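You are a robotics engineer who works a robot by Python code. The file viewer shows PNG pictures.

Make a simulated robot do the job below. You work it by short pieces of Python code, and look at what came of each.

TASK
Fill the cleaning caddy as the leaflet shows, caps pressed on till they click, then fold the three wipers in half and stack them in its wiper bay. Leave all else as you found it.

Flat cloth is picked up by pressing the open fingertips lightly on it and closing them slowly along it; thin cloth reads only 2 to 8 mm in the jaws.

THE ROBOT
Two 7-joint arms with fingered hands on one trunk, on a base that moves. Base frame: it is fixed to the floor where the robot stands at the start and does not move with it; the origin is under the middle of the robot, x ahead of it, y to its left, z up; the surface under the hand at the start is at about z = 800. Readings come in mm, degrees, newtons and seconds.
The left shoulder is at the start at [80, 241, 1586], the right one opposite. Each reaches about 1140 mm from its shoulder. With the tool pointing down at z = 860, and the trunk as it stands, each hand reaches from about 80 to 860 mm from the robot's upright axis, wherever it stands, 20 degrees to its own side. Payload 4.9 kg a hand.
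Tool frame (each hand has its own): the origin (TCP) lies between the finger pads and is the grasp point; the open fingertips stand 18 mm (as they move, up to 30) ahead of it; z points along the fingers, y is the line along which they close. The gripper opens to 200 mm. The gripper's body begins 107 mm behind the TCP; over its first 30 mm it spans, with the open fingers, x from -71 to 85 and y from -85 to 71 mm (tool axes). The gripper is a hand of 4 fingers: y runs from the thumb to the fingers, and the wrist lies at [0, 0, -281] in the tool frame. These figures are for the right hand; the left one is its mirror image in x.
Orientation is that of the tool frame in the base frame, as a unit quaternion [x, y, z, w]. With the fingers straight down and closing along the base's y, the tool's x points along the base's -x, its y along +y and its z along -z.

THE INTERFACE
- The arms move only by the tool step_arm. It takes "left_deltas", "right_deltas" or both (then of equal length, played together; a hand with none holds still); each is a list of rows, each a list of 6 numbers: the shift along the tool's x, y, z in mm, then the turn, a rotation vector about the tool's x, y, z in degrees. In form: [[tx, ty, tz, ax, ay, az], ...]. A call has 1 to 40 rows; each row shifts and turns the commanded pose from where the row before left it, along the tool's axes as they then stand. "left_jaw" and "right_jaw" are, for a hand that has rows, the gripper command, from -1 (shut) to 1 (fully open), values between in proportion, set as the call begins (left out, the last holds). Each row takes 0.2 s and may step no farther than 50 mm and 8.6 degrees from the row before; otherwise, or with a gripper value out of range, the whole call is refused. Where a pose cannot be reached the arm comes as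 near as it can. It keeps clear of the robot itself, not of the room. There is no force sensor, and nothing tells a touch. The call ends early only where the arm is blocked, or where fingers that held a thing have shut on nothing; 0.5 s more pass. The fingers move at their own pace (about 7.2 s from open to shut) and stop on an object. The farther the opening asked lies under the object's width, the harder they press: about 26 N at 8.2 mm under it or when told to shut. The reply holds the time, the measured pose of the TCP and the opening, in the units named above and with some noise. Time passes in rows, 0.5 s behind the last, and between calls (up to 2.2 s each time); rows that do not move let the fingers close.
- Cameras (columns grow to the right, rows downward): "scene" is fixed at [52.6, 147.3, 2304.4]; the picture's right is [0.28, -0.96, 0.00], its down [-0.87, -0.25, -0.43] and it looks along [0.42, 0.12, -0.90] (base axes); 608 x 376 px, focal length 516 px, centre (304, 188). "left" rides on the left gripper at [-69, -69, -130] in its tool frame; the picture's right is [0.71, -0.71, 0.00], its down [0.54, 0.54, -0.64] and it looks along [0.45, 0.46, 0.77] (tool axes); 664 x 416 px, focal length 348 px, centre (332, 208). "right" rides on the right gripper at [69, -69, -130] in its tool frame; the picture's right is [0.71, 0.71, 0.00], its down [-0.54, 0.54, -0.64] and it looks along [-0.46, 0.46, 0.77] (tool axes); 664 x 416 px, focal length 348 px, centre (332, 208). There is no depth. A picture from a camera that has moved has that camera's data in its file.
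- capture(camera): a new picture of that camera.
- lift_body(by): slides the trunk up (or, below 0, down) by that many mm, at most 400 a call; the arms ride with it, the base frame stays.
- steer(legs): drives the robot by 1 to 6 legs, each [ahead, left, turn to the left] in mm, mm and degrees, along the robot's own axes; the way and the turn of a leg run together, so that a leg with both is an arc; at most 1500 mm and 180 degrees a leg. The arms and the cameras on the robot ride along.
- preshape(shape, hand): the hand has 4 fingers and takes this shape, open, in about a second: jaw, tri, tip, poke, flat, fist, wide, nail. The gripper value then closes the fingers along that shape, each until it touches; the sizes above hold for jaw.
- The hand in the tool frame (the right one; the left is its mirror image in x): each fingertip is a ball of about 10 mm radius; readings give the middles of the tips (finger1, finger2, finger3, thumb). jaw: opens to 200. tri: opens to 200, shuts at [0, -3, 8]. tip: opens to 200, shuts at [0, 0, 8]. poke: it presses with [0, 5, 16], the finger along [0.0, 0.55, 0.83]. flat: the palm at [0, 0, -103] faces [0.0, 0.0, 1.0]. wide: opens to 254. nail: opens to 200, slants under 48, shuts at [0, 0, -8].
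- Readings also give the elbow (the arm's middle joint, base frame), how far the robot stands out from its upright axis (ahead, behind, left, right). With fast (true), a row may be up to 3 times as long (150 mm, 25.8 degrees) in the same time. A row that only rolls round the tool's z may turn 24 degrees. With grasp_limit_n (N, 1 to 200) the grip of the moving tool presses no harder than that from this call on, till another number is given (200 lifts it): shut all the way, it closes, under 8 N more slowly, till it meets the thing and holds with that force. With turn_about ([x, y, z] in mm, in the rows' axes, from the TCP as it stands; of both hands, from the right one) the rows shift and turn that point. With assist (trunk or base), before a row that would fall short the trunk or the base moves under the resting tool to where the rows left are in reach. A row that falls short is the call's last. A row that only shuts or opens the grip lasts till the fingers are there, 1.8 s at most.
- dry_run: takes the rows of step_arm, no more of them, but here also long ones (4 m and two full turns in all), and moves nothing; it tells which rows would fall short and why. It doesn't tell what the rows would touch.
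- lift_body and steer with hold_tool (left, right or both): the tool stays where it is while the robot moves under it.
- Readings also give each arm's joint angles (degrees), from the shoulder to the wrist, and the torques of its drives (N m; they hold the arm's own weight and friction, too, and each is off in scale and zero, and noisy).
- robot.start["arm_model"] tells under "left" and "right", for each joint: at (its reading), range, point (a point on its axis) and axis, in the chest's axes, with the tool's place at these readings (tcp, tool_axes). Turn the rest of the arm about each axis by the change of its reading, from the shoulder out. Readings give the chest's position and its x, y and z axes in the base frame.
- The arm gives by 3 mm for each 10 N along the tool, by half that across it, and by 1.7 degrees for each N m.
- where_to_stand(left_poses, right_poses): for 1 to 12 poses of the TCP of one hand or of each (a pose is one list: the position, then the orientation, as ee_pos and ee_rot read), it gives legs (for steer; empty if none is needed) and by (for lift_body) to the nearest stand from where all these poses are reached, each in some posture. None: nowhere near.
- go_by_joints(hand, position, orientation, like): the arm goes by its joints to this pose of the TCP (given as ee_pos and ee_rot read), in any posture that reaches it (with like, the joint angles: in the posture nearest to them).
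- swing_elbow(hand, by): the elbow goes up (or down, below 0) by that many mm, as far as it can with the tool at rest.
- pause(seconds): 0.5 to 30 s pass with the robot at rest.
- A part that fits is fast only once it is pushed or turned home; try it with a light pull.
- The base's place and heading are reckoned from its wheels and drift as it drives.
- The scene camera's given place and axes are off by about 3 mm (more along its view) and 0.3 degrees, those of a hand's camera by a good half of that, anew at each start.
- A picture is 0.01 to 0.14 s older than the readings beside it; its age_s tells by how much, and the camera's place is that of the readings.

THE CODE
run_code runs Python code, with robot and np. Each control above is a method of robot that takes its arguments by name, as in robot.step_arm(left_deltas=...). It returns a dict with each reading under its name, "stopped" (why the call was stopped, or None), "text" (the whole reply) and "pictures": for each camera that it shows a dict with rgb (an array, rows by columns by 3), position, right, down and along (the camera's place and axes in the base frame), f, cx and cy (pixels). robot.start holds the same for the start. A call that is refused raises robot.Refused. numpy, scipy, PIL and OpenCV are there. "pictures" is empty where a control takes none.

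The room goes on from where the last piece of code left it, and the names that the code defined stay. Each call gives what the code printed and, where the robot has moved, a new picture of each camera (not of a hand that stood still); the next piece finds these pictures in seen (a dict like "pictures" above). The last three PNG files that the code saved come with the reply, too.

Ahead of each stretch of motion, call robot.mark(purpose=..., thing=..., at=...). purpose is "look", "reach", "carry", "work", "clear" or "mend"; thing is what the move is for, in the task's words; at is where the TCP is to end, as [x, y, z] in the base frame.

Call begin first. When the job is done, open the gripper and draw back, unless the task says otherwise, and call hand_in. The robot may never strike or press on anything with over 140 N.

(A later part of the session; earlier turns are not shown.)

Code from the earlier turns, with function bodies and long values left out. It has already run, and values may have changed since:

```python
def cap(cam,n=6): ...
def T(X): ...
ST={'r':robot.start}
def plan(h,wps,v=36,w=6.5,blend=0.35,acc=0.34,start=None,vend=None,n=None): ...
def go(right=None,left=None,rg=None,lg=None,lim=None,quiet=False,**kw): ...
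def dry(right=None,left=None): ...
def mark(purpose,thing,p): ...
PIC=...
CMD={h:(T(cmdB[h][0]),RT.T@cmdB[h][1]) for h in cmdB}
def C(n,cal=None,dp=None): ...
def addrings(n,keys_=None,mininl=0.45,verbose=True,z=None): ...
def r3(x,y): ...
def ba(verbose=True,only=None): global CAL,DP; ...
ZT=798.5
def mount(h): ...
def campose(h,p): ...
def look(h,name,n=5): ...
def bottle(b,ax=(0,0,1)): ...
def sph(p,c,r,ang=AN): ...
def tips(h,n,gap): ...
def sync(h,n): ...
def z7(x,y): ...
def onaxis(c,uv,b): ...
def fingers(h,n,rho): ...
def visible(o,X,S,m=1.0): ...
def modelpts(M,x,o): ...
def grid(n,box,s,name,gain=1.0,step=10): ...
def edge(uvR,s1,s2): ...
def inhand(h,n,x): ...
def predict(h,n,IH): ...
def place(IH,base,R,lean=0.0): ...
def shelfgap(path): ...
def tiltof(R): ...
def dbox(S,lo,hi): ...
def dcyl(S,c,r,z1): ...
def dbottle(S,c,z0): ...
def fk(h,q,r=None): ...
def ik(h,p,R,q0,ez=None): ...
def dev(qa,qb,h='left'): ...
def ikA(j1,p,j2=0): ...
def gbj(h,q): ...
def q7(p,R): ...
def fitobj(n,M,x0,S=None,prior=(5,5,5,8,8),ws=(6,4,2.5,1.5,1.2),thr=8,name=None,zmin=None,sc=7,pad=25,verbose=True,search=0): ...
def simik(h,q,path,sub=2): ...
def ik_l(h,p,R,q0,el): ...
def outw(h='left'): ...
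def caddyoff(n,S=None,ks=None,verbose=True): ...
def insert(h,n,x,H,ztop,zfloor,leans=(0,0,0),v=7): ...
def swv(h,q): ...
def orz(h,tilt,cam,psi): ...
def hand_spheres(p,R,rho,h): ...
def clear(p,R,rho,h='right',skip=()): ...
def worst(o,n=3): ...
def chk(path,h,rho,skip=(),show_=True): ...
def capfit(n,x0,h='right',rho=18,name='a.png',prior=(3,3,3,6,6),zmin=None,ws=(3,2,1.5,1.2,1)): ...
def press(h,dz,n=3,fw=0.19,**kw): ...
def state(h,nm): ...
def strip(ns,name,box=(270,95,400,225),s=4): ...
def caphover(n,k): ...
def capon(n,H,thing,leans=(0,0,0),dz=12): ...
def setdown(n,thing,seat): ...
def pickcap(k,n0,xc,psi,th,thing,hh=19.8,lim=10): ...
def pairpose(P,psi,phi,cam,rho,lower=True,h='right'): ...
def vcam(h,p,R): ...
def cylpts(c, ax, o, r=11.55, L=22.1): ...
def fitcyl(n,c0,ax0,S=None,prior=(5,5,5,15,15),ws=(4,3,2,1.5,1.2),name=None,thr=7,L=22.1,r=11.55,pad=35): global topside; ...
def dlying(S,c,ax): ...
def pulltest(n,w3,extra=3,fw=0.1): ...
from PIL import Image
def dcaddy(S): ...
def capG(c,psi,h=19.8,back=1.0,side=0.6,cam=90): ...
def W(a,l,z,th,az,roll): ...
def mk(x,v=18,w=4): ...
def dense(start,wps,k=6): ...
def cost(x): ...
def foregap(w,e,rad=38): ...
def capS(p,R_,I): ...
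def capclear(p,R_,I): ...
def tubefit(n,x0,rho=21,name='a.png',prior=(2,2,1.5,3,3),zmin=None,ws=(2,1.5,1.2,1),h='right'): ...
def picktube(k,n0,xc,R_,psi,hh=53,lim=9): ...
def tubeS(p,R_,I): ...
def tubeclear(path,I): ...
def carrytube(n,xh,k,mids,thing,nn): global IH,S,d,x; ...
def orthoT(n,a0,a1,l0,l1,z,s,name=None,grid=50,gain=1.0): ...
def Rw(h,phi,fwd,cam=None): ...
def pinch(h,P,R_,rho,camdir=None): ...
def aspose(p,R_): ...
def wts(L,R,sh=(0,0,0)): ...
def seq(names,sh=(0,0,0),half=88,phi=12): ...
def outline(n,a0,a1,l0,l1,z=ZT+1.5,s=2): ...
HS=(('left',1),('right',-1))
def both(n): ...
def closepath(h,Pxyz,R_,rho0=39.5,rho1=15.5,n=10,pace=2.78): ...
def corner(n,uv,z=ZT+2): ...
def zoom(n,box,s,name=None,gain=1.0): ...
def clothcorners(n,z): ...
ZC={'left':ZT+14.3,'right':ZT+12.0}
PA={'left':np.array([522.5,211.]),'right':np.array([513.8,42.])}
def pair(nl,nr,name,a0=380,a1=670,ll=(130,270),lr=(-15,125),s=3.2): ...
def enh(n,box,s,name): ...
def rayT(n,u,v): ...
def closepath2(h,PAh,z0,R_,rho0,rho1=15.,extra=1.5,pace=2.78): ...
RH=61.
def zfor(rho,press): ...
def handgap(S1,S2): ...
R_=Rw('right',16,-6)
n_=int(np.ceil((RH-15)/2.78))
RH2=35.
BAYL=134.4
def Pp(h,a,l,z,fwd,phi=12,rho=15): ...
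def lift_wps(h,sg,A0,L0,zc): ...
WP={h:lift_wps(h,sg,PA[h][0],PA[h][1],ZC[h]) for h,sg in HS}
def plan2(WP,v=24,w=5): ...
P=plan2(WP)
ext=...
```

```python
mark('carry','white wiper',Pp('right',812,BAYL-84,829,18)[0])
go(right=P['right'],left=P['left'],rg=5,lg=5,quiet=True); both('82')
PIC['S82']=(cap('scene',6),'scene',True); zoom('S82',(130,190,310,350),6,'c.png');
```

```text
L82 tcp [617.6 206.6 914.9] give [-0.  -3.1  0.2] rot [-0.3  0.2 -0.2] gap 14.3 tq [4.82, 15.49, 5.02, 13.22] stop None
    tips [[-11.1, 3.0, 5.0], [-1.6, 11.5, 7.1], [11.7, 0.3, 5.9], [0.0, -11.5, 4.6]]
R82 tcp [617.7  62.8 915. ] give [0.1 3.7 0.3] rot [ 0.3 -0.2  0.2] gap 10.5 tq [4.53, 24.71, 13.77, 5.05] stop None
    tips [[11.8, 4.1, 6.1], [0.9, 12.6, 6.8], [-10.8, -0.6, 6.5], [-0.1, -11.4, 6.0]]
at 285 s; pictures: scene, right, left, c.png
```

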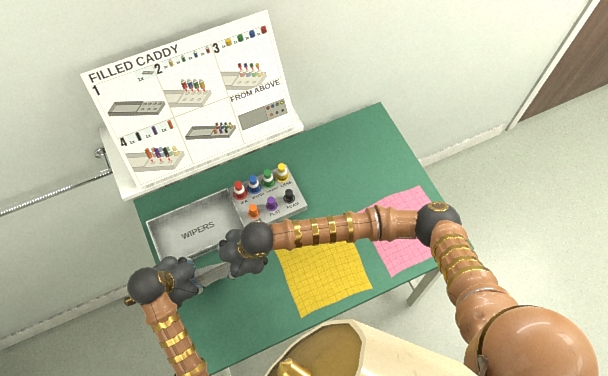

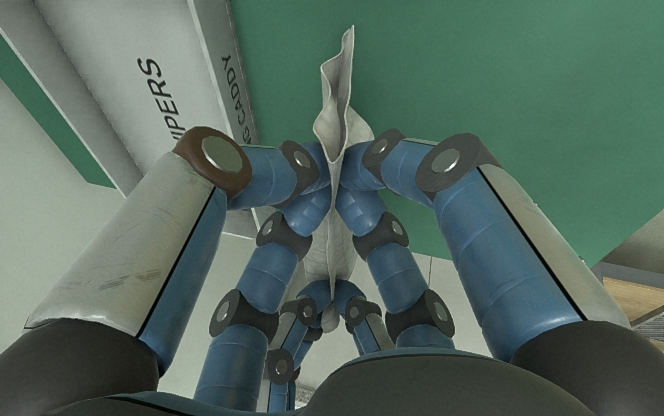

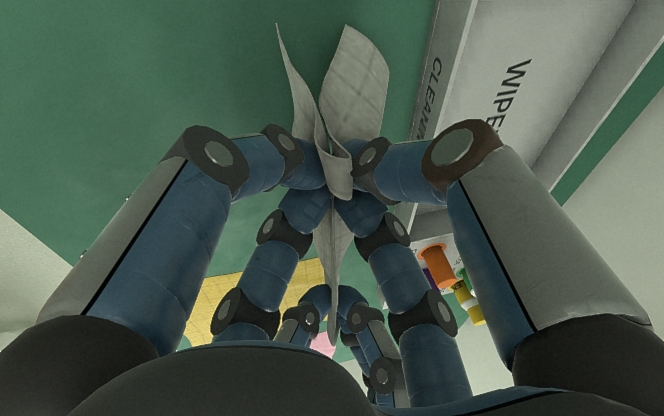

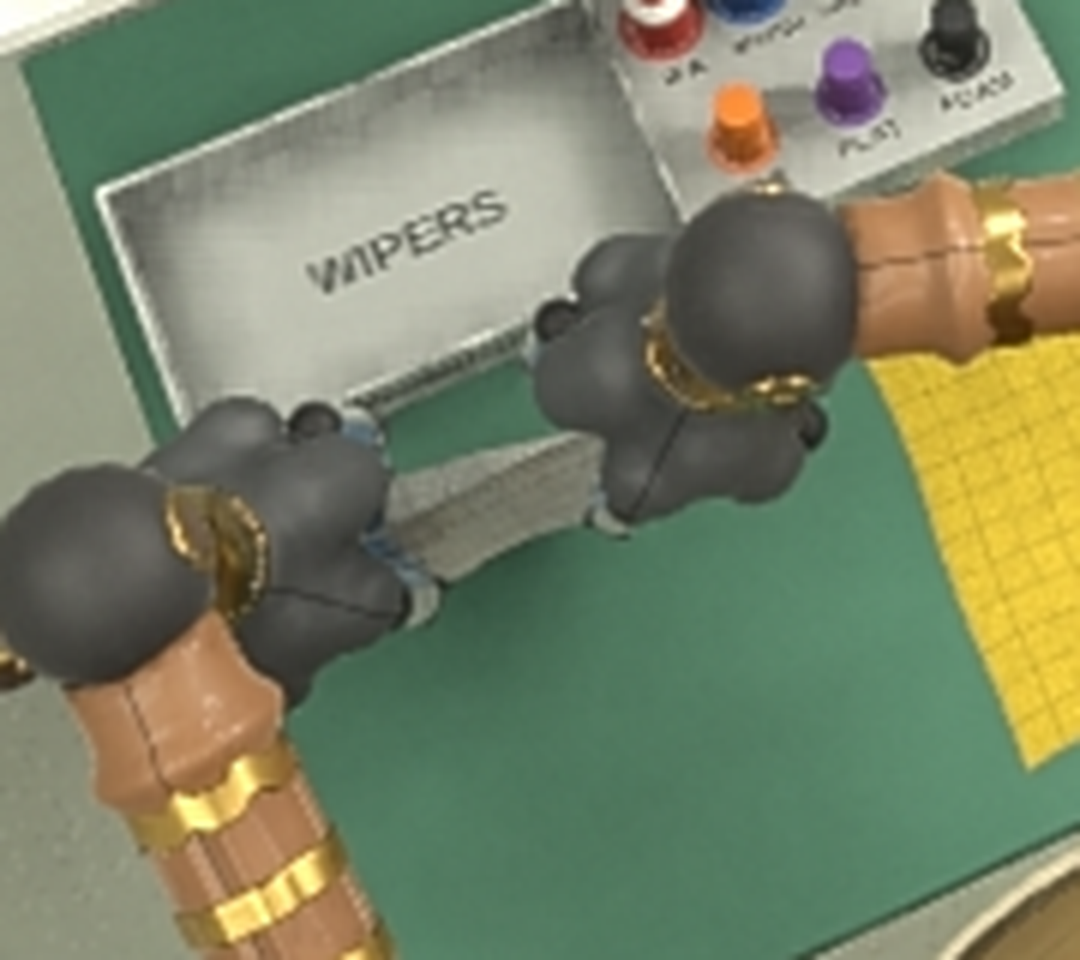

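```python
HW=78.5
WP={h:[Pp(h,650,BAYL+sg*HW,900,15)+(20,),Pp(h,720,BAYL+sg*HW,880,17)+(20,),Pp(h,785,BAYL+sg*HW,856,18)+(16,),Pp(h,813,BAYL+sg*HW,843,18)+(12,)] for h,sg in HS}
P=plan2(WP)
for h,sg in HS: chk(P[h],h,15)
go(right=P['right'],left=P['left'],quiet=True); both('83')
PIC['S83']=(cap('scene',6),'scene',True); zoom('S83',(120,160,300,320),6,'c.png');
```

```text
14 rows; least clearances [('caddy', 18.6, 13), ('table', 31.2, 13), ('shelf', 32.0, 13), ('wall', 143.1, 13), ('hR', 177.4, 13), ('tO', 188.6, 13)]
14 rows; least clearances [('hR', 17.6, 13), ('caddy', 18.6, 13), ('tO', 28.2, 13), ('table', 31.2, 13), ('shelf', 32.0, 13), ('hB', 64.8, 13)]
L83 tcp [809.4 204.1 852.7] give [-0.5 -0.   0.2] rot [-0.   0.1  0.2] gap 13.4 tq [0.99, 27.95, 0.93, 13.73] stop None
    tips [[-13.3, 2.1, 6.0], [-1.6, 12.3, 7.8], [11.7, 0.3, 5.9], [-0.2, -13.0, 6.3]]
R83 tcp [810.5  65.8 853.1] give [0.6 1.2 0.5] rot [-0.1  0.1  0.2] gap 8.6 tq [0.64, 31.4, 12.52, 5.8] stop None
    tips [[12.9, 2.3, 6.4], [0.9, 12.6, 6.8], [-11.3, -1.8, 7.7], [-0.4, -11.4, 7.2]]
at 289 s; pictures: scene, right, left, c.png
```

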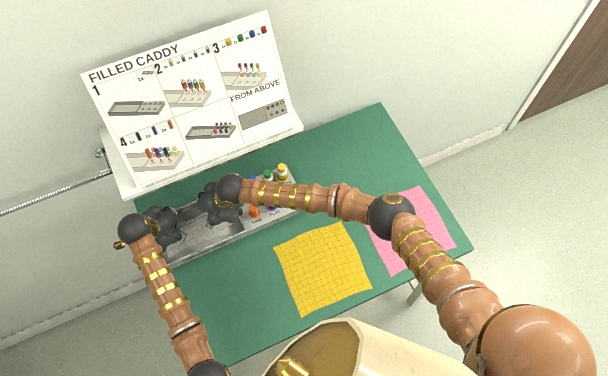

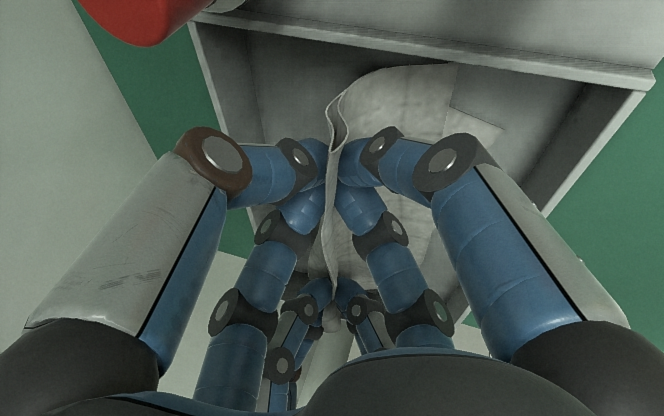

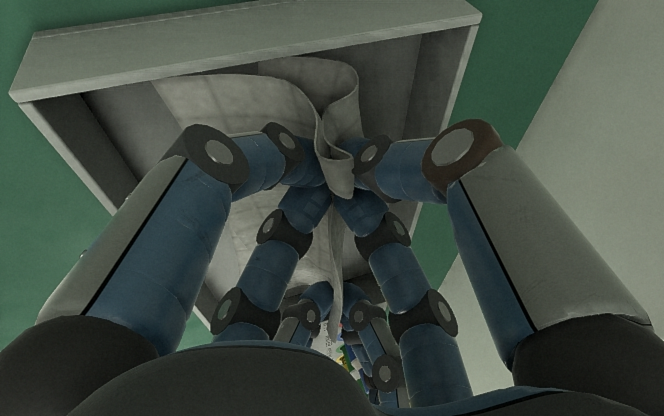

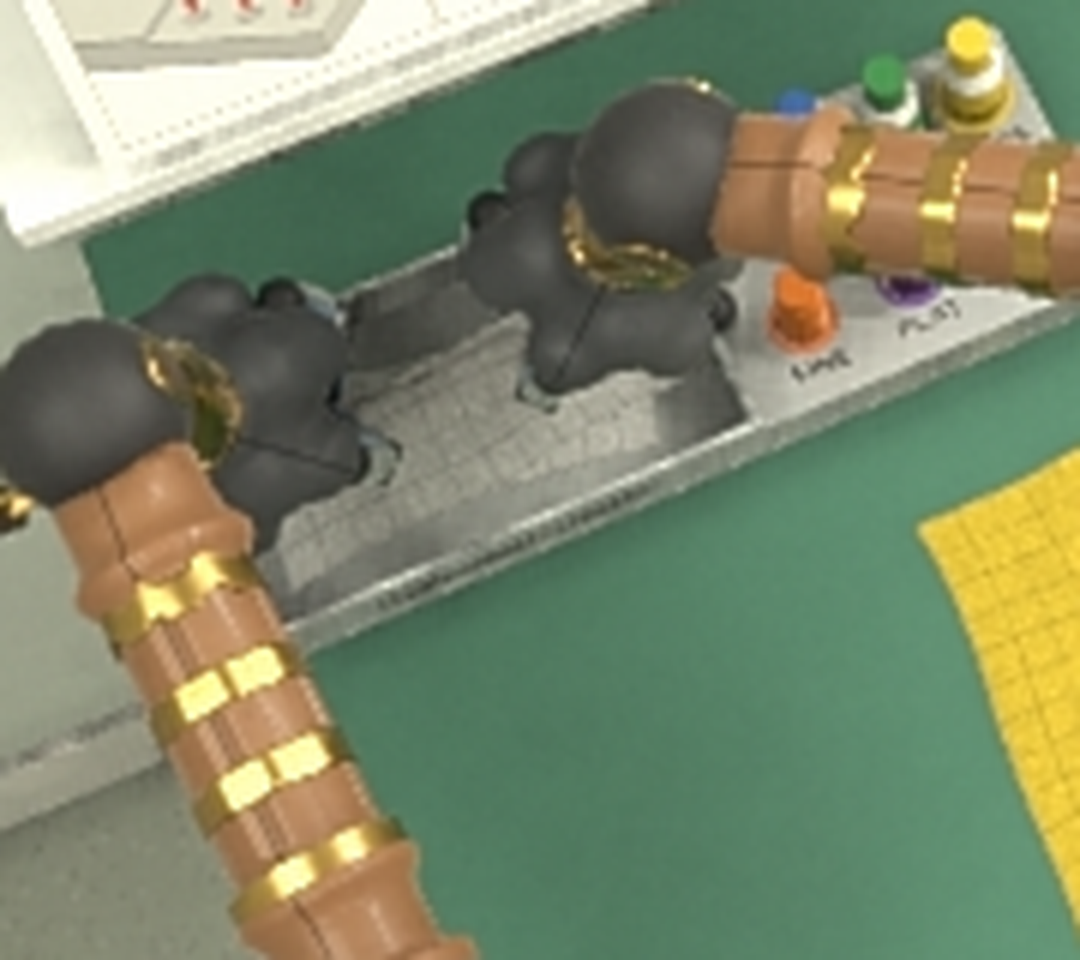

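```python
def bay(nl,nr,name,zl=808,zr=806,s=3.6):
    Image.fromarray(np.hstack([orthoT(nl,700,890,90,280,zl,s,gain=1.9,grid=25),orthoT(nr,700,890,-10,180,zr,s,gain=1.5,grid=25)])).save(name)
bay('L83','R83','a.png'); _=orthoT('S83',690,900,-20,290,806,3.6,'b.png',grid=25,gain=1.2)
```

```text
at 289 s; pictures: a.png, b.png
```

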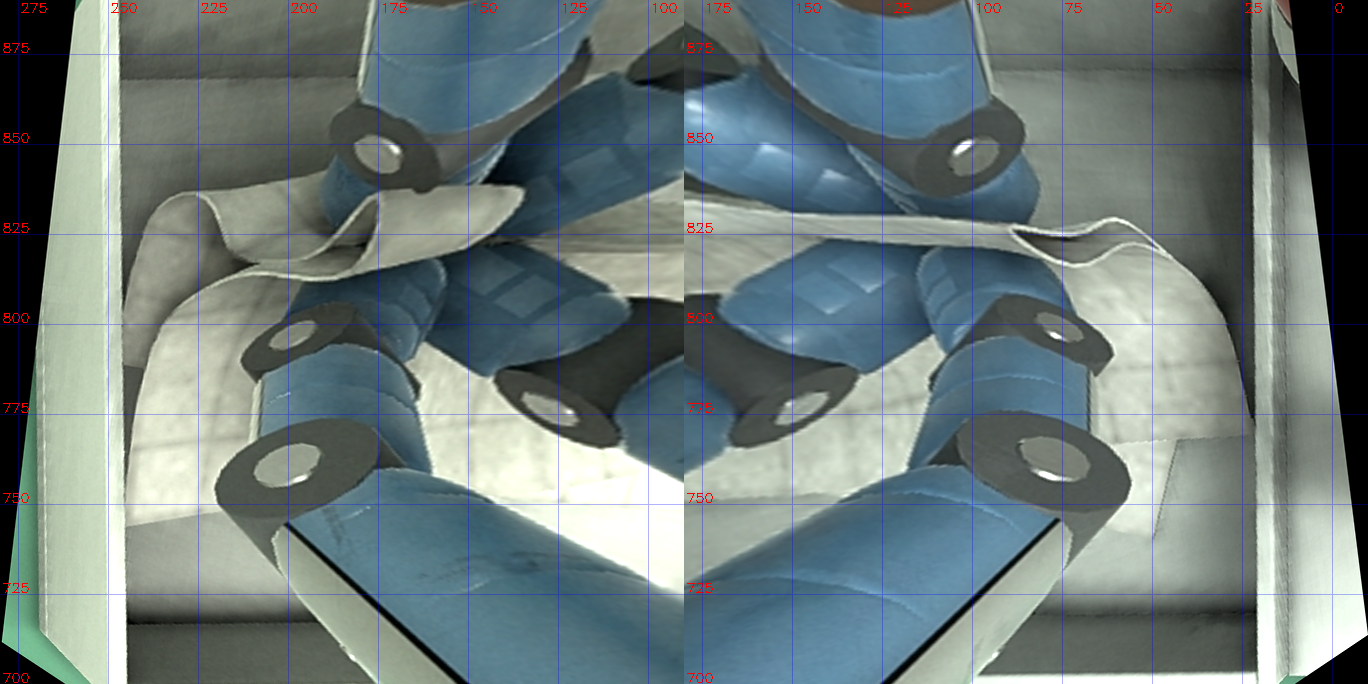

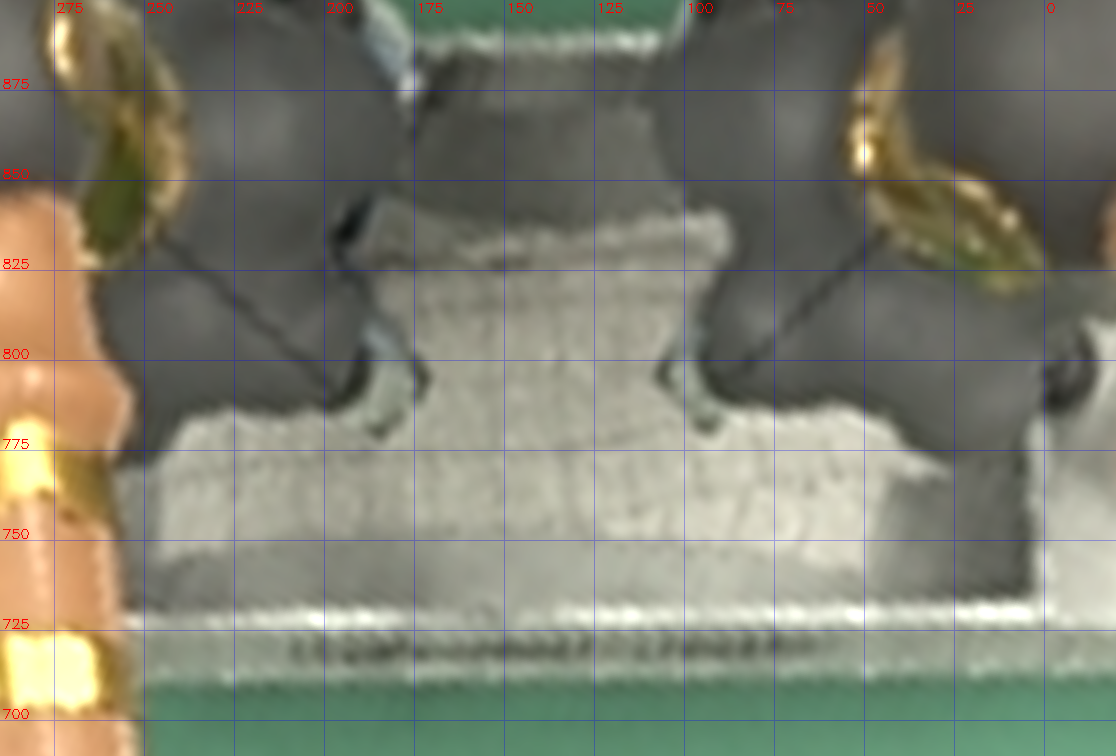

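```python
HW=77.5
mark('mend','white wiper',Pp('right',750,BAYL-HW,897,16)[0])
WP={h:[Pp(h,800,BAYL+sg*HW,868,17)+(14,),Pp(h,772,BAYL+sg*HW,890,16)+(14,),Pp(h,752,BAYL+sg*HW,898,15)+(12,)] for h,sg in HS}
P=plan2(WP); go(right=P['right'],left=P['left'],quiet=True); both('84')
PIC['S84']=(cap('scene',6),'scene',True); zoom('S84',(120,160,300,320),6,'c.png');
zoom('L84',(232,0,452,200),4,'a.png',1.7); zoom('R84',(232,0,452,200),4,'b.png',1.4);
```

```text
L84 tcp [748.9 202.9 907.9] give [-0.5 -0.3  0.2] rot [ 0.  -0.3  0. ] gap 13.4 tq [0.02, 24.19, 0.65, 14.34] stop None
    tips [[-13.3, 2.1, 6.0], [-1.6, 12.3, 7.8], [11.7, 0.3, 5.9], [-0.2, -13.0, 6.3]]
R84 tcp [749.6  66.7 907.5] give [ 0.2  1.1 -0.2] rot [ 0.1 -0.3 -0.1] gap 8.8 tq [0.39, 28.58, 14.49, 6.28] stop None
    tips [[12.9, 2.3, 6.4], [1.8, 12.2, 7.6], [-11.7, -2.2, 7.2], [-0.4, -11.4, 7.2]]
at 291 s; pictures: scene, right, left, c.png, a.png, b.png
```

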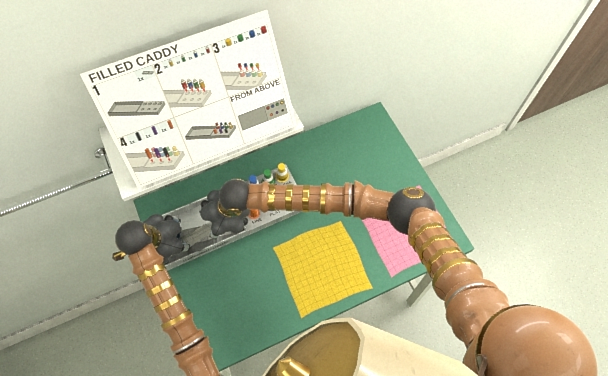

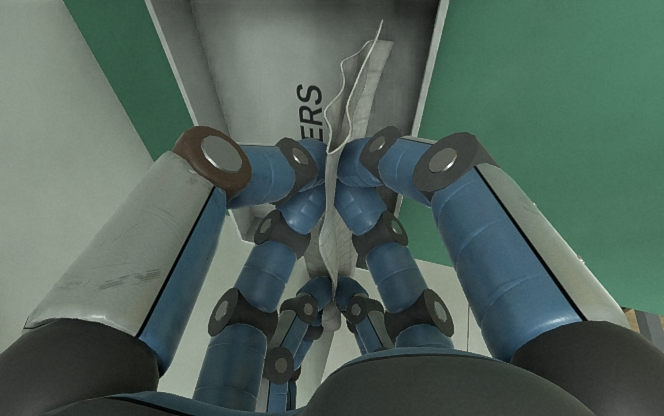

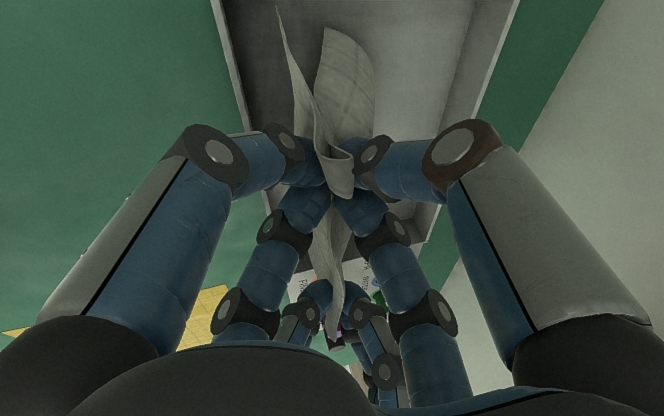

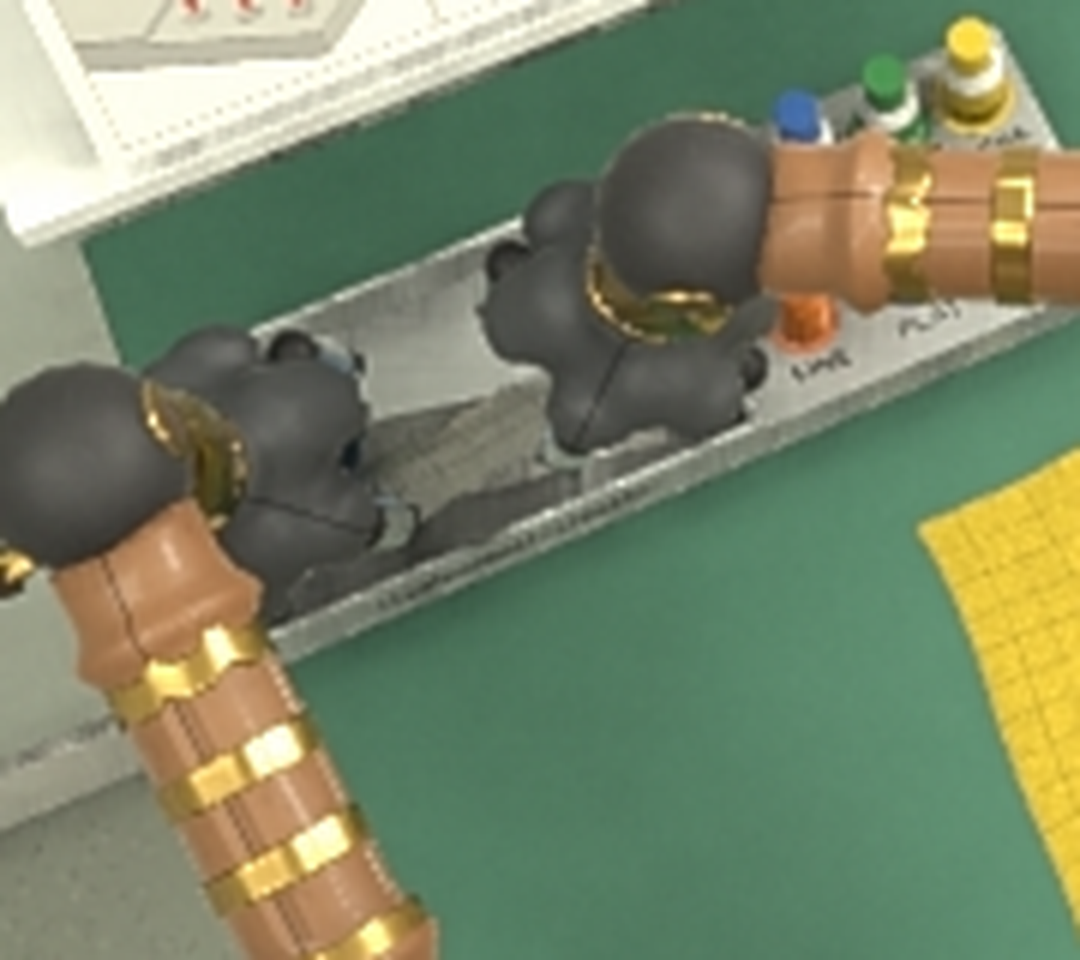

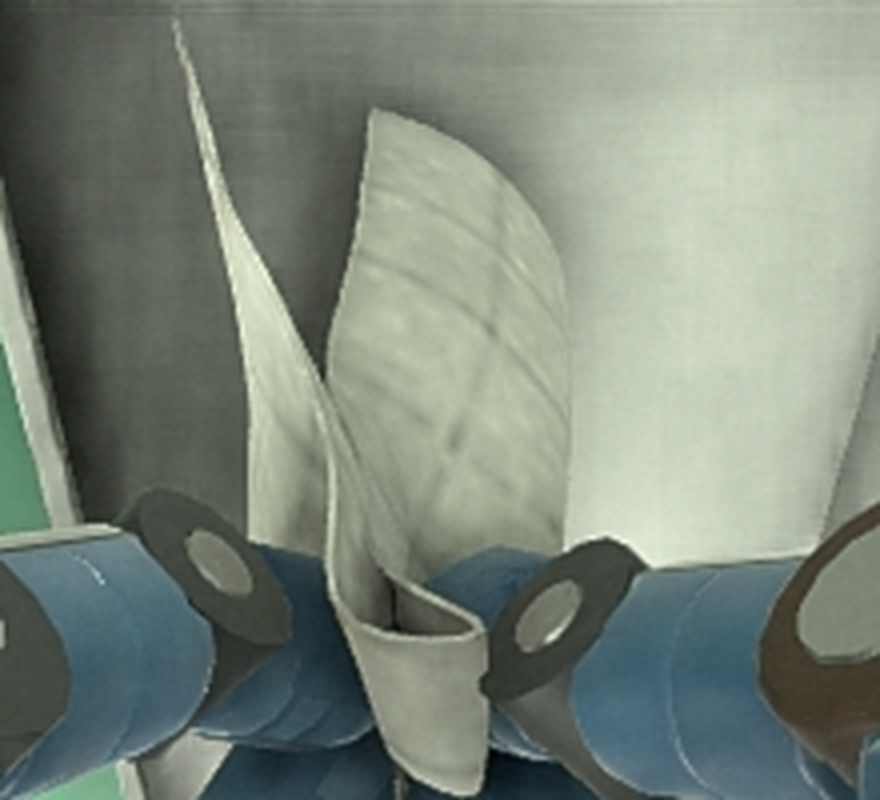

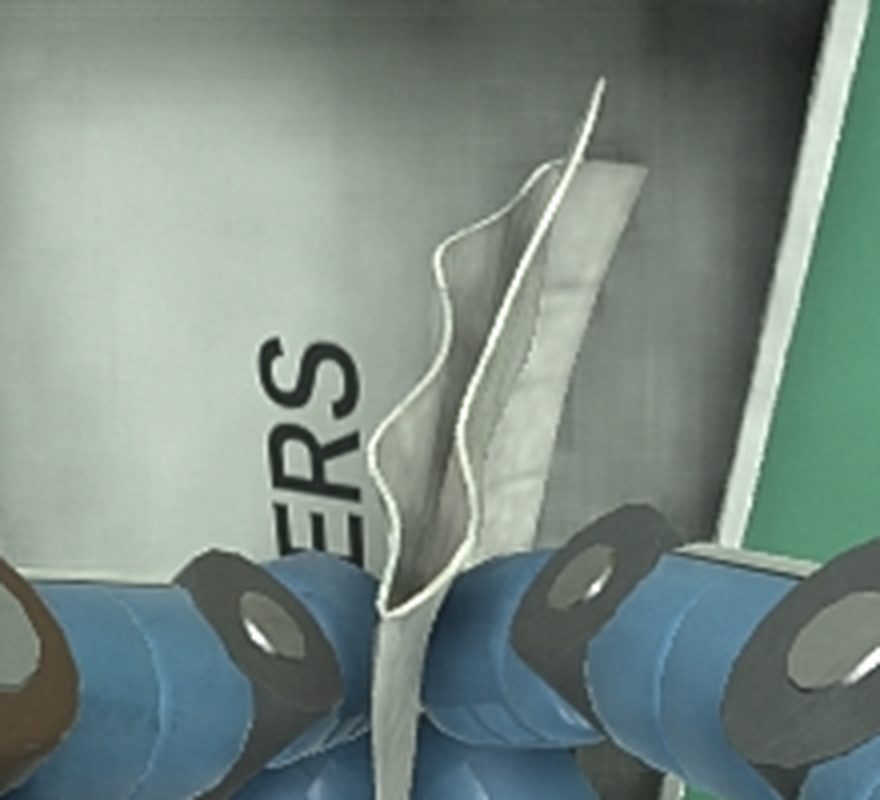

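```python
for n,uv,zs in (('L84',(276,5.5),(810,820,830)),('L84',(325.5,27),(808,820,830)),('L84',(374,75),(808,820,835)),('R84',(382.5,19.5),(815,830,840)),('R84',(393.5,42),(806,)),('R84',(341.5,63),(810,825,840)),('R84',(329,153),(900,915,930))):
    print(n,uv,[corner(n,uv,z).tolist() for z in zs])
print(T(C('L84')['position']),T(C('R84')['position']))
_=orthoT('S84',690,900,-20,290,815,3.6,'b.png',grid=25,gain=1.4)
```

```text
L84 (276, 5.5) [[743.5, 244.9, 810.0], [742.3, 248.9, 820.0], [741.1, 252.9, 830.0]]
L84 (325.5, 27) [[771.2, 229.5, 808.0], [768.1, 235.1, 820.0], [765.6, 239.8, 830.0]]
L84 (374, 75) [[804.9, 193.4, 808.0], [799.9, 201.2, 820.0], [793.6, 210.9, 835.0]]
R84 (382.5, 19.5) [[747.0, 29.9, 815.0], [745.0, 23.3, 830.0], [743.7, 18.9, 840.0]]
R84 (393.5, 42) [[740.2, 45.6, 806.0]]
R84 (341.5, 63) [[770.3, 61.0, 810.0], [766.7, 52.3, 825.0], [763.0, 43.5, 840.0]]
R84 (329, 153) [[753.2, 51.8, 900.0], [748.9, 37.1, 915.0], [744.6, 22.5, 930.0]]
[ 719.82568838  325.23003713 1011.2491414 ] [ 721.51486024  -56.0503352  1010.31081975]
at 291 s; pictures: b.png
```

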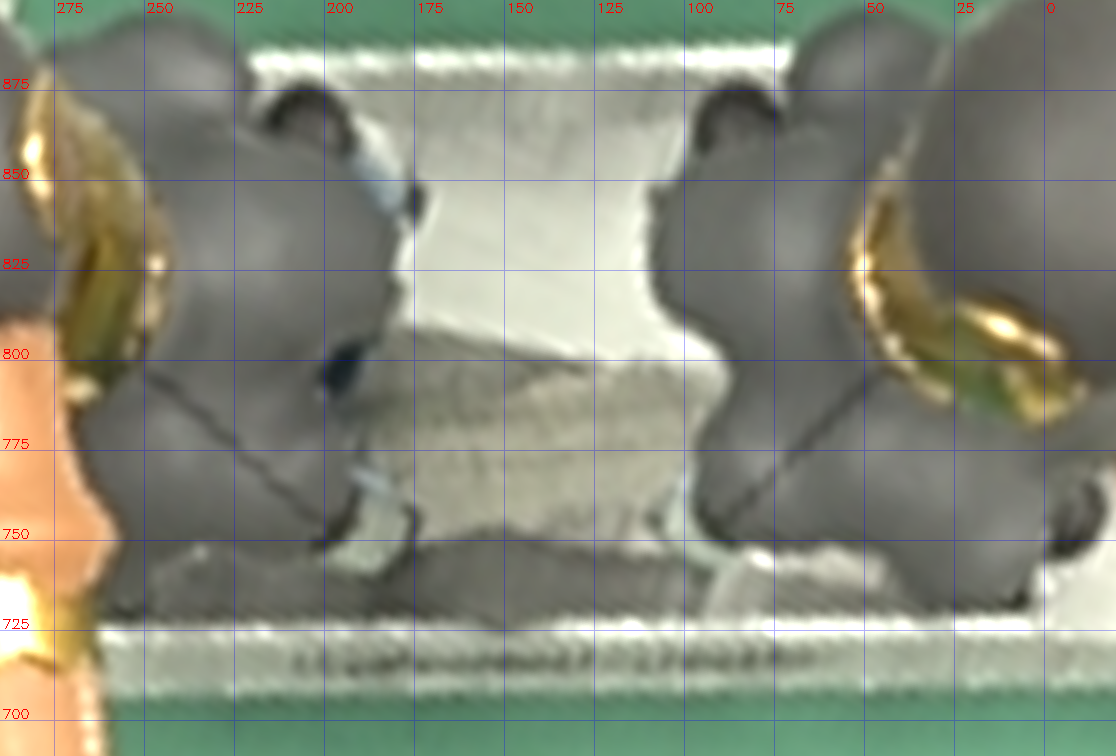

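```python
LC=BAYL-6; AF={'left':815.,'right':828.}
def ph(h): return 8 if h=='right' else 12
WP={h:[Pp(h,728,LC+sg*HW,932,15)+(18,),Pp(h,680,LC+sg*HW,934,15)+(20,),Pp(h,660,LC+sg*HW,910,15)+(16,),Pp(h,688,LC+sg*HW,874,15,ph(h))+(16,),Pp(h,724,LC+sg*HW,858,15,ph(h))+(16,),Pp(h,767,LC+sg*HW,848,15,ph(h))+(14,),Pp(h,788+(AF[h]-815)*.3,LC+sg*HW,830,16,ph(h))+(10,),Pp(h,AF[h],LC+sg*HW,825,18,ph(h))+(9,)] for h,sg in HS}
P=plan2(WP)
for h,sg in HS:
    chk(P[h],h,14); print([round(dcaddy(hand_spheres(p,R_,14,h))) for p,R_ in P[h]])
    print(worst(clear(*Pp(h,AF[h],LC+sg*HW,825,18,ph(h),rho=28),28,h),4))
    sim=simik(h,ST['r'][h+'_joint angles'],P[h]); Q=np.array([s_[0] for s_ in sim]); print(Q.min(0).round(0),Q.max(0).round(0),min(foregap(p-281*R_[:,2],e) for (p,R_),(q,e) in zip(P[h],sim)))
```

```text
25 rows; least clearances [('caddy', 6.2, 14), ('table', 13.6, 24), ('shelf', 43.0, 24), ('wall', 141.4, 24), ('hR', 168.0, 24), ('tO', 181.2, 24)]
[55, 61, 73, 81, 86, 90, 87, 80, 70, 55, 41, 28, 20, 10, 6, 8, 10, 13, 14, 15, 16, 15, 13, 12, 12]
[('table', 10.4), ('caddy', 14.0), ('shelf', 42.0), ('wall', 136.5)]
[  -8.   10.   11.   73.    9. -105. -142.] [  -6.   25.   11.  107.   11.  -81. -136.] 46.4
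25 rows; least clearances [('caddy', 6.4, 13), ('table', 13.5, 24), ('hR', 14.3, 23), ('tO', 25.2, 23), ('shelf', 34.0, 23), ('hB', 53.3, 24)]
[55, 62, 74, 82, 87, 90, 85, 76, 63, 48, 33, 22, 12, 6, 8, 11, 14, 16, 13, 11, 9, 9, 8, 7, 7]
[('caddy', 7.9), ('table', 10.4), ('hR', 20.4), ('tO', 30.7)]
[  9.  54. -95.  57.  43. -76. -81.] [ 28.  58. -87.  98.  50. -58. -65.] 36.7
at 291 s; pictures: none, as the robot has not moved
```

```python
mark('mend','white wiper',P['right'][-1][0])
go(right=P['right'],left=P['left'],quiet=True); both('85')
PIC['S85']=(cap('scene',6),'scene',True)
bay('L85','R85','a.png'); _=orthoT('S85',690,900,-20,290,806,3.6,'b.png',grid=25,gain=1.3)
```

```text
L85 tcp [811.7 196.4 834.2] give [-0.2 -0.8 -0.4] rot [ 0.1 -0.  -0.2] gap 11.8 tq [0.58, 27.42, 0.97, 14.2] stop None
    tips [[-13.3, 2.1, 6.0], [-2.2, 10.7, 7.0], [11.3, 0.3, 7.1], [-0.2, -13.0, 6.3]]
R85 tcp [825.4  61.8 833.8] give [ 0.3  1.5 -0.2] rot [0.1 0.  0.1] gap 8.8 tq [0.62, 33.8, 11.65, 5.02] stop None
    tips [[12.9, 2.3, 6.4], [1.8, 12.2, 7.6], [-10.2, -1.4, 7.3], [-0.4, -11.4, 7.2]]
at 297 s; pictures: scene, right, left, a.png, b.png
```

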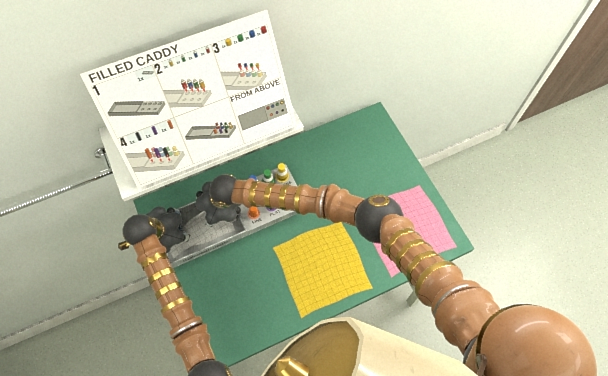

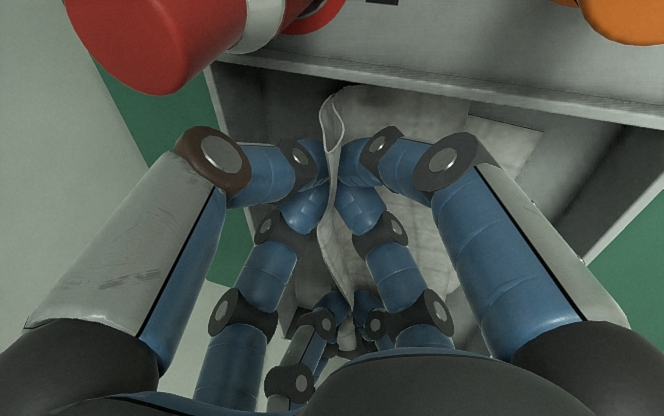

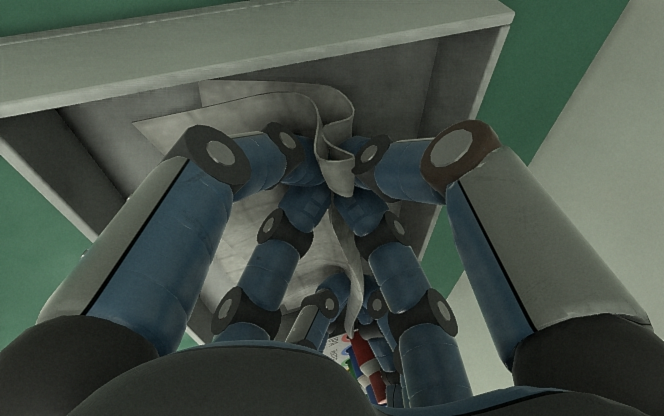

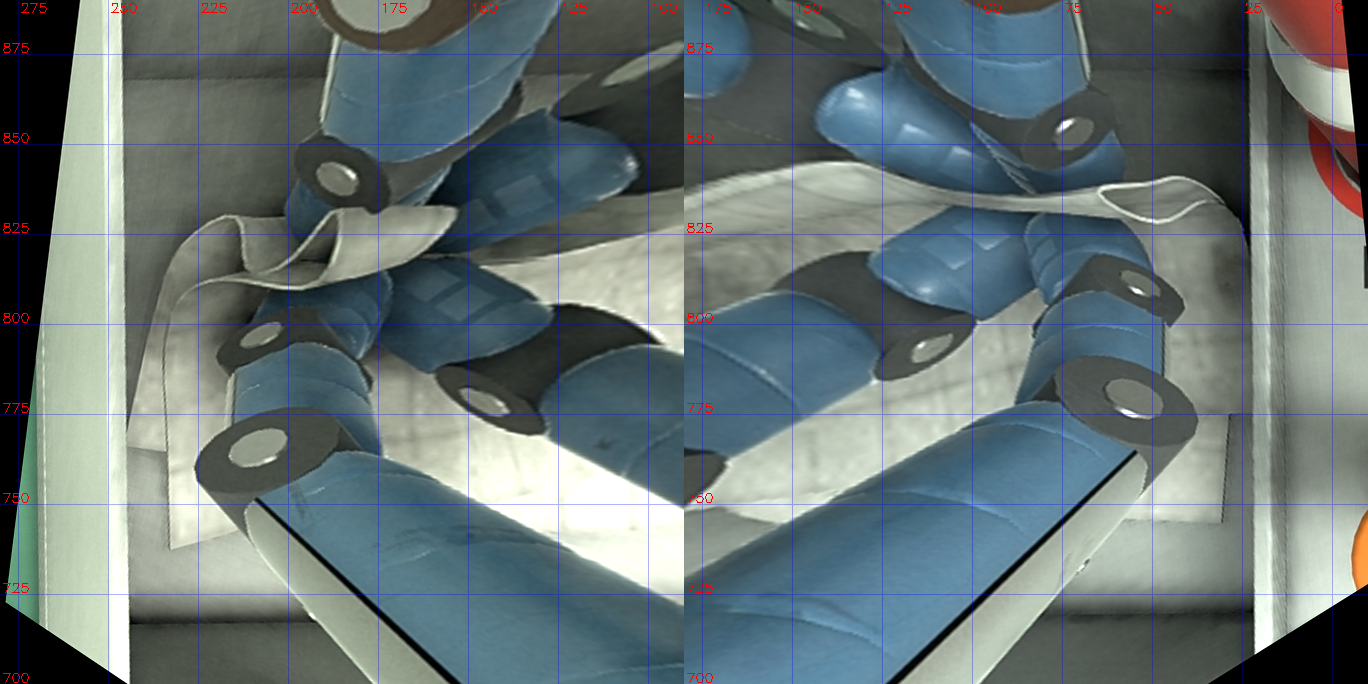

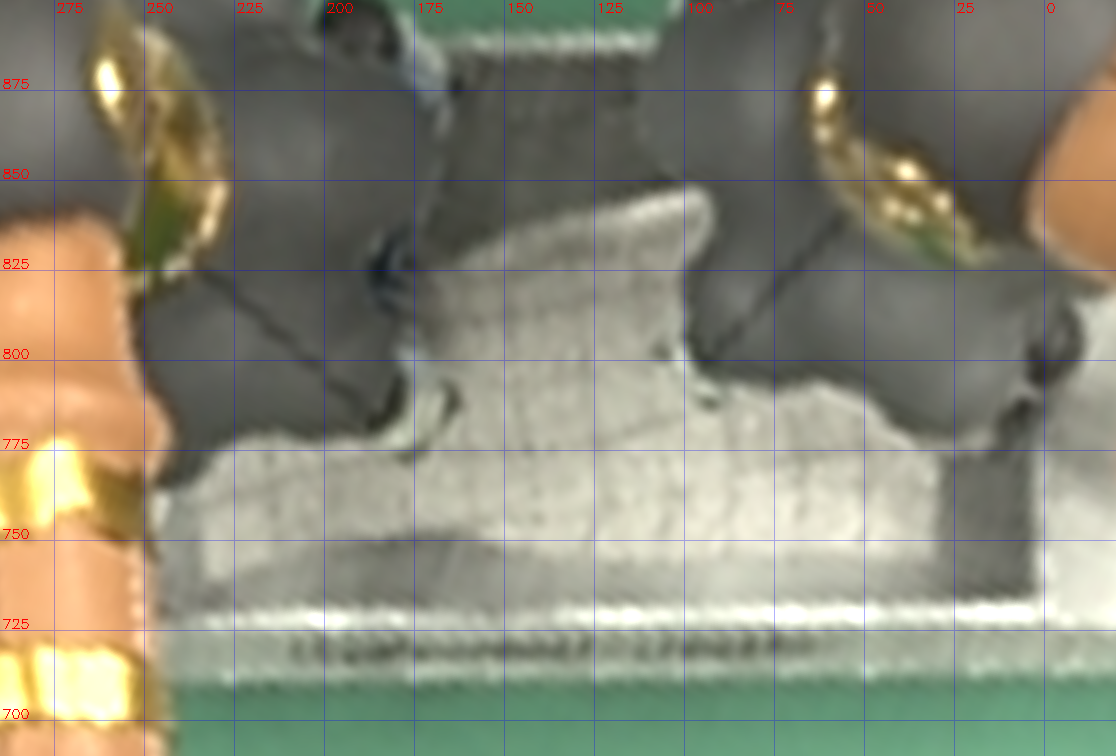

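```python
def release(AF,LC,HW,z0,phs,fw=18,da={'left':6,'right':0},rise=48):
    P={}
    for h,sg in HS:
        P[h]=[Pp(h,AF[h]+da[h]*(i+1)/5,LC+sg*HW,z0+0.4*(i+1),fw,phs[h],rho=min(30,15+3*(i+1))) for i in range(5)]
        P[h]+=plan(h,[Pp(h,AF[h]+da[h]+5,LC+sg*HW,z0+rise*0.45,fw+2,phs[h],rho=30)+(8,),Pp(h,AF[h]+da[h]+4,LC+sg*HW,z0+rise,fw+4,phs[h],rho=30)+(10,)],start=P[h][-1],n=7)
    return P
P=release(AF,LC,HW,825,{'left':12,'right':8})
ms=[chk(P[h][4:],h,30) for h,sg in HS]; print('hands',handgap(hand_spheres(*P['left'][-1],30,'left'),hand_spheres(*P['right'][-1],30,'right')))
if min(m['caddy'] for m in ms)>1 and min(m['shelf'] for m in ms)>12:
    mark('clear','white wiper',P['right'][-1][0]); go(right=P['right'],left=P['left'],rg=40,lg=40,quiet=True); both('86')
    PIC['S86']=(cap('scene',6),'scene',True); bay('L86','R86','a.png'); _=orthoT('S86',690,900,-20,290,808,3.6,'b.png',grid=25,gain=1.3)
```

```text
8 rows; least clearances [('table', 11.9, 0), ('caddy', 14.0, 0), ('shelf', 27.0, 5), ('wall', 127.6, 3), ('hR', 152.3, 0), ('tO', 164.8, 0)]
8 rows; least clearances [('caddy', 8.8, 0), ('table', 11.9, 0), ('shelf', 20.0, 5), ('hR', 21.6, 0), ('tO', 31.5, 0), ('hB', 58.3, 0)]
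hands 12.06344544878629
L86 tcp [819.4 185.9 884.2] give [-1.  -0.9 -0.1] rot [ 0.2  0.1 -0.2] gap 40.0 tq [0.65, 28.1, 0.55, 13.98] stop None
    tips [[-29.5, 0.1, 7.6], [0.0, 29.6, 8.0], [29.1, -0.3, 7.6], [0.3, -30.3, 8.3]]
R86 tcp [828.2  71.9 882.8] give [ 0.3  1.1 -0.3] rot [-0.2  0.  -0. ] gap 40.7 tq [0.4, 32.86, 13.46, 5.47] stop None
    tips [[30.8, -0.4, 7.2], [-0.2, 29.9, 8.0], [-29.7, 0.2, 7.6], [-0.1, -28.0, 7.9]]
at 300 s; pictures: scene, right, left, a.png, b.png
```

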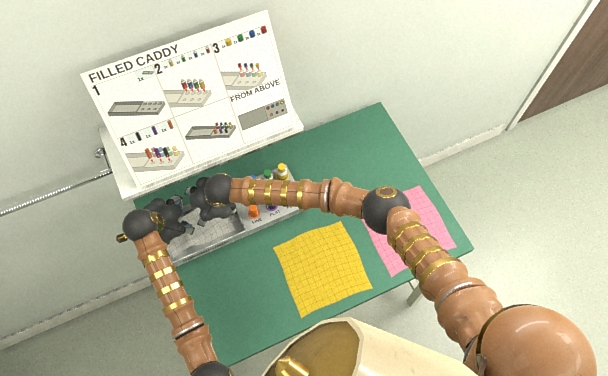

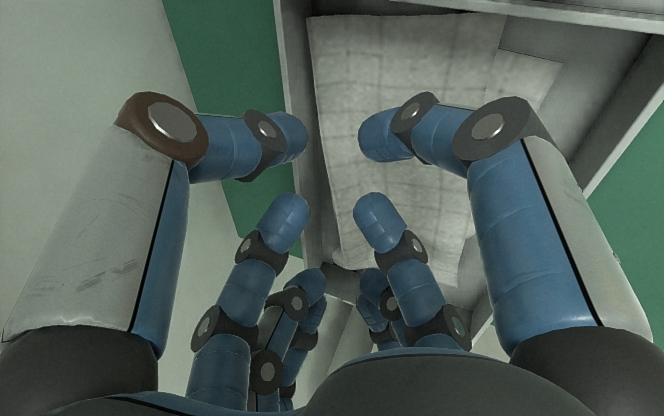

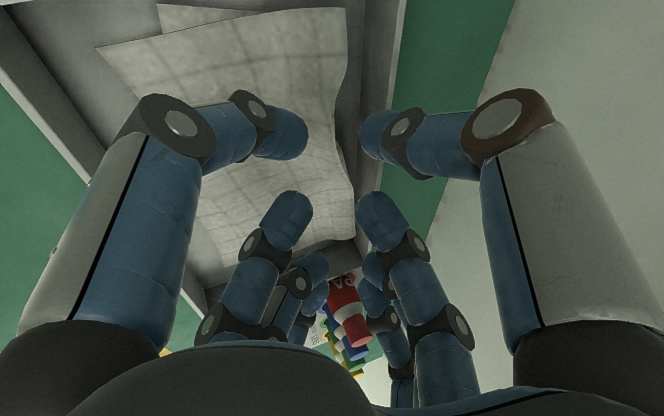

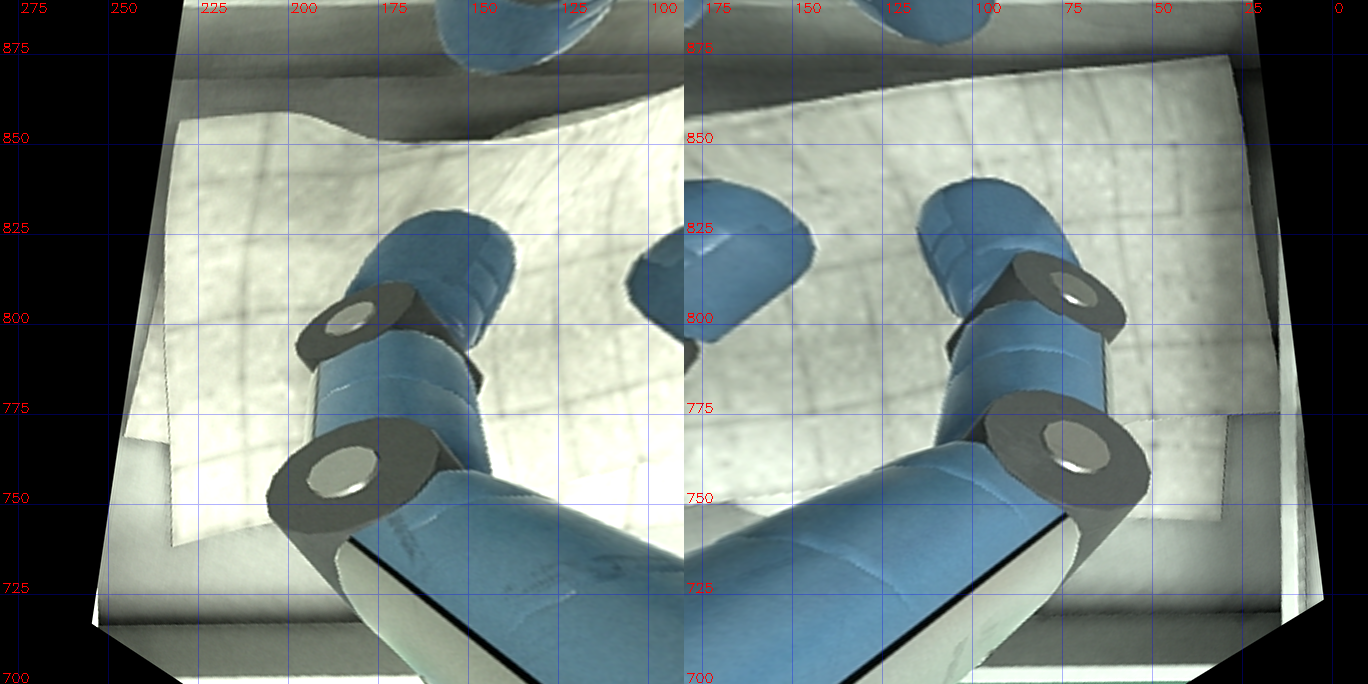

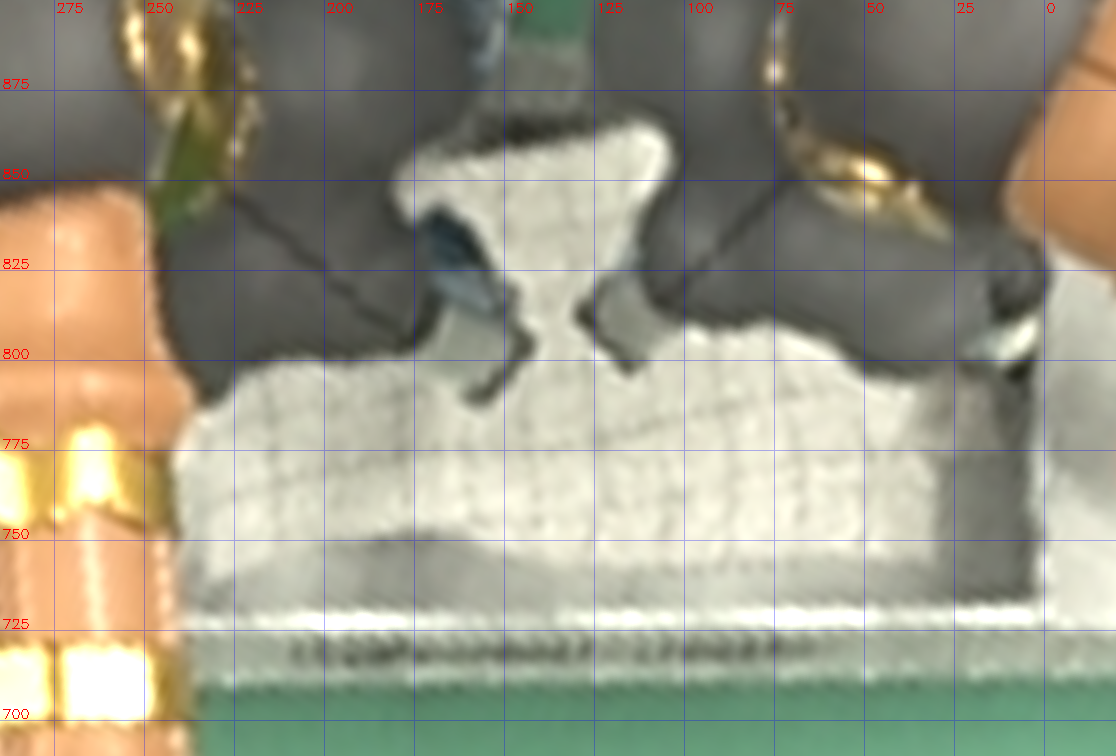

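```python
def tipose(h,Q,R_,rho):
    """tool pose with the near outer fingertip's middle at Q"""
    sg=1 if h=='left' else -1
    ds=[np.array(d,float) for d in ([1,0,0],[0,1,0],[-1,0,0],[0,-1,0])]; d=max(ds,key=lambda d:sg*(R_@d)[1]-(R_@d)[0])
    return np.array(Q,float)-R_@(d*rho+[0,0,8]),R_
sync('left','L86'); sync('right','R86')
RD={'left':Rw('left',12,14),'right':Rw('right',10,18)}; Q0={'left':np.array([775.,210]),'right':np.array([803.,45])}; ZB={'left':820.3,'right':818.0}
P={h:plan(h,[(*tipose(h,(*Q0[h],ZB[h]+22),RD[h],30),14),(*tipose(h,(*Q0[h],ZB[h]-2),RD[h],30),7)],n=9) for h,sg in HS}
DV={'left':np.array([24.,10,0]),'right':np.array([-29.,14,0])}
for h,sg in HS:
    m=chk(P[h]+[(P[h][-1][0]+DV[h],RD[h])],h,30); S=hand_spheres(P[h][-1][0]+DV[h]*(h=='right'),RD[h],30,h); print(round(dcaddy(S),1))
print('hands',min(handgap(hand_spheres(P['left'][-1][0]+DV['left']*t,RD['left'],30,'left'),hand_spheres(P['right'][-1][0]+DV['right']*t,RD['right'],30,'right')) for t in np.linspace(0,1,6)))
```

```text
10 rows; least clearances [('caddy', 4.3, 9), ('table', 9.8, 8), ('shelf', 25.0, 2), ('wall', 127.1, 9), ('hR', 156.3, 8), ('tO', 168.9, 0)]
12.5
10 rows; least clearances [('caddy', 0.3, 8), ('table', 7.5, 8), ('hR', 12.1, 8), ('shelf', 20.0, 0), ('tO', 23.2, 8), ('hB', 52.5, 8)]
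7.3
hands 21.69739412243871
at 300 s; pictures: none, as the robot has not moved
```

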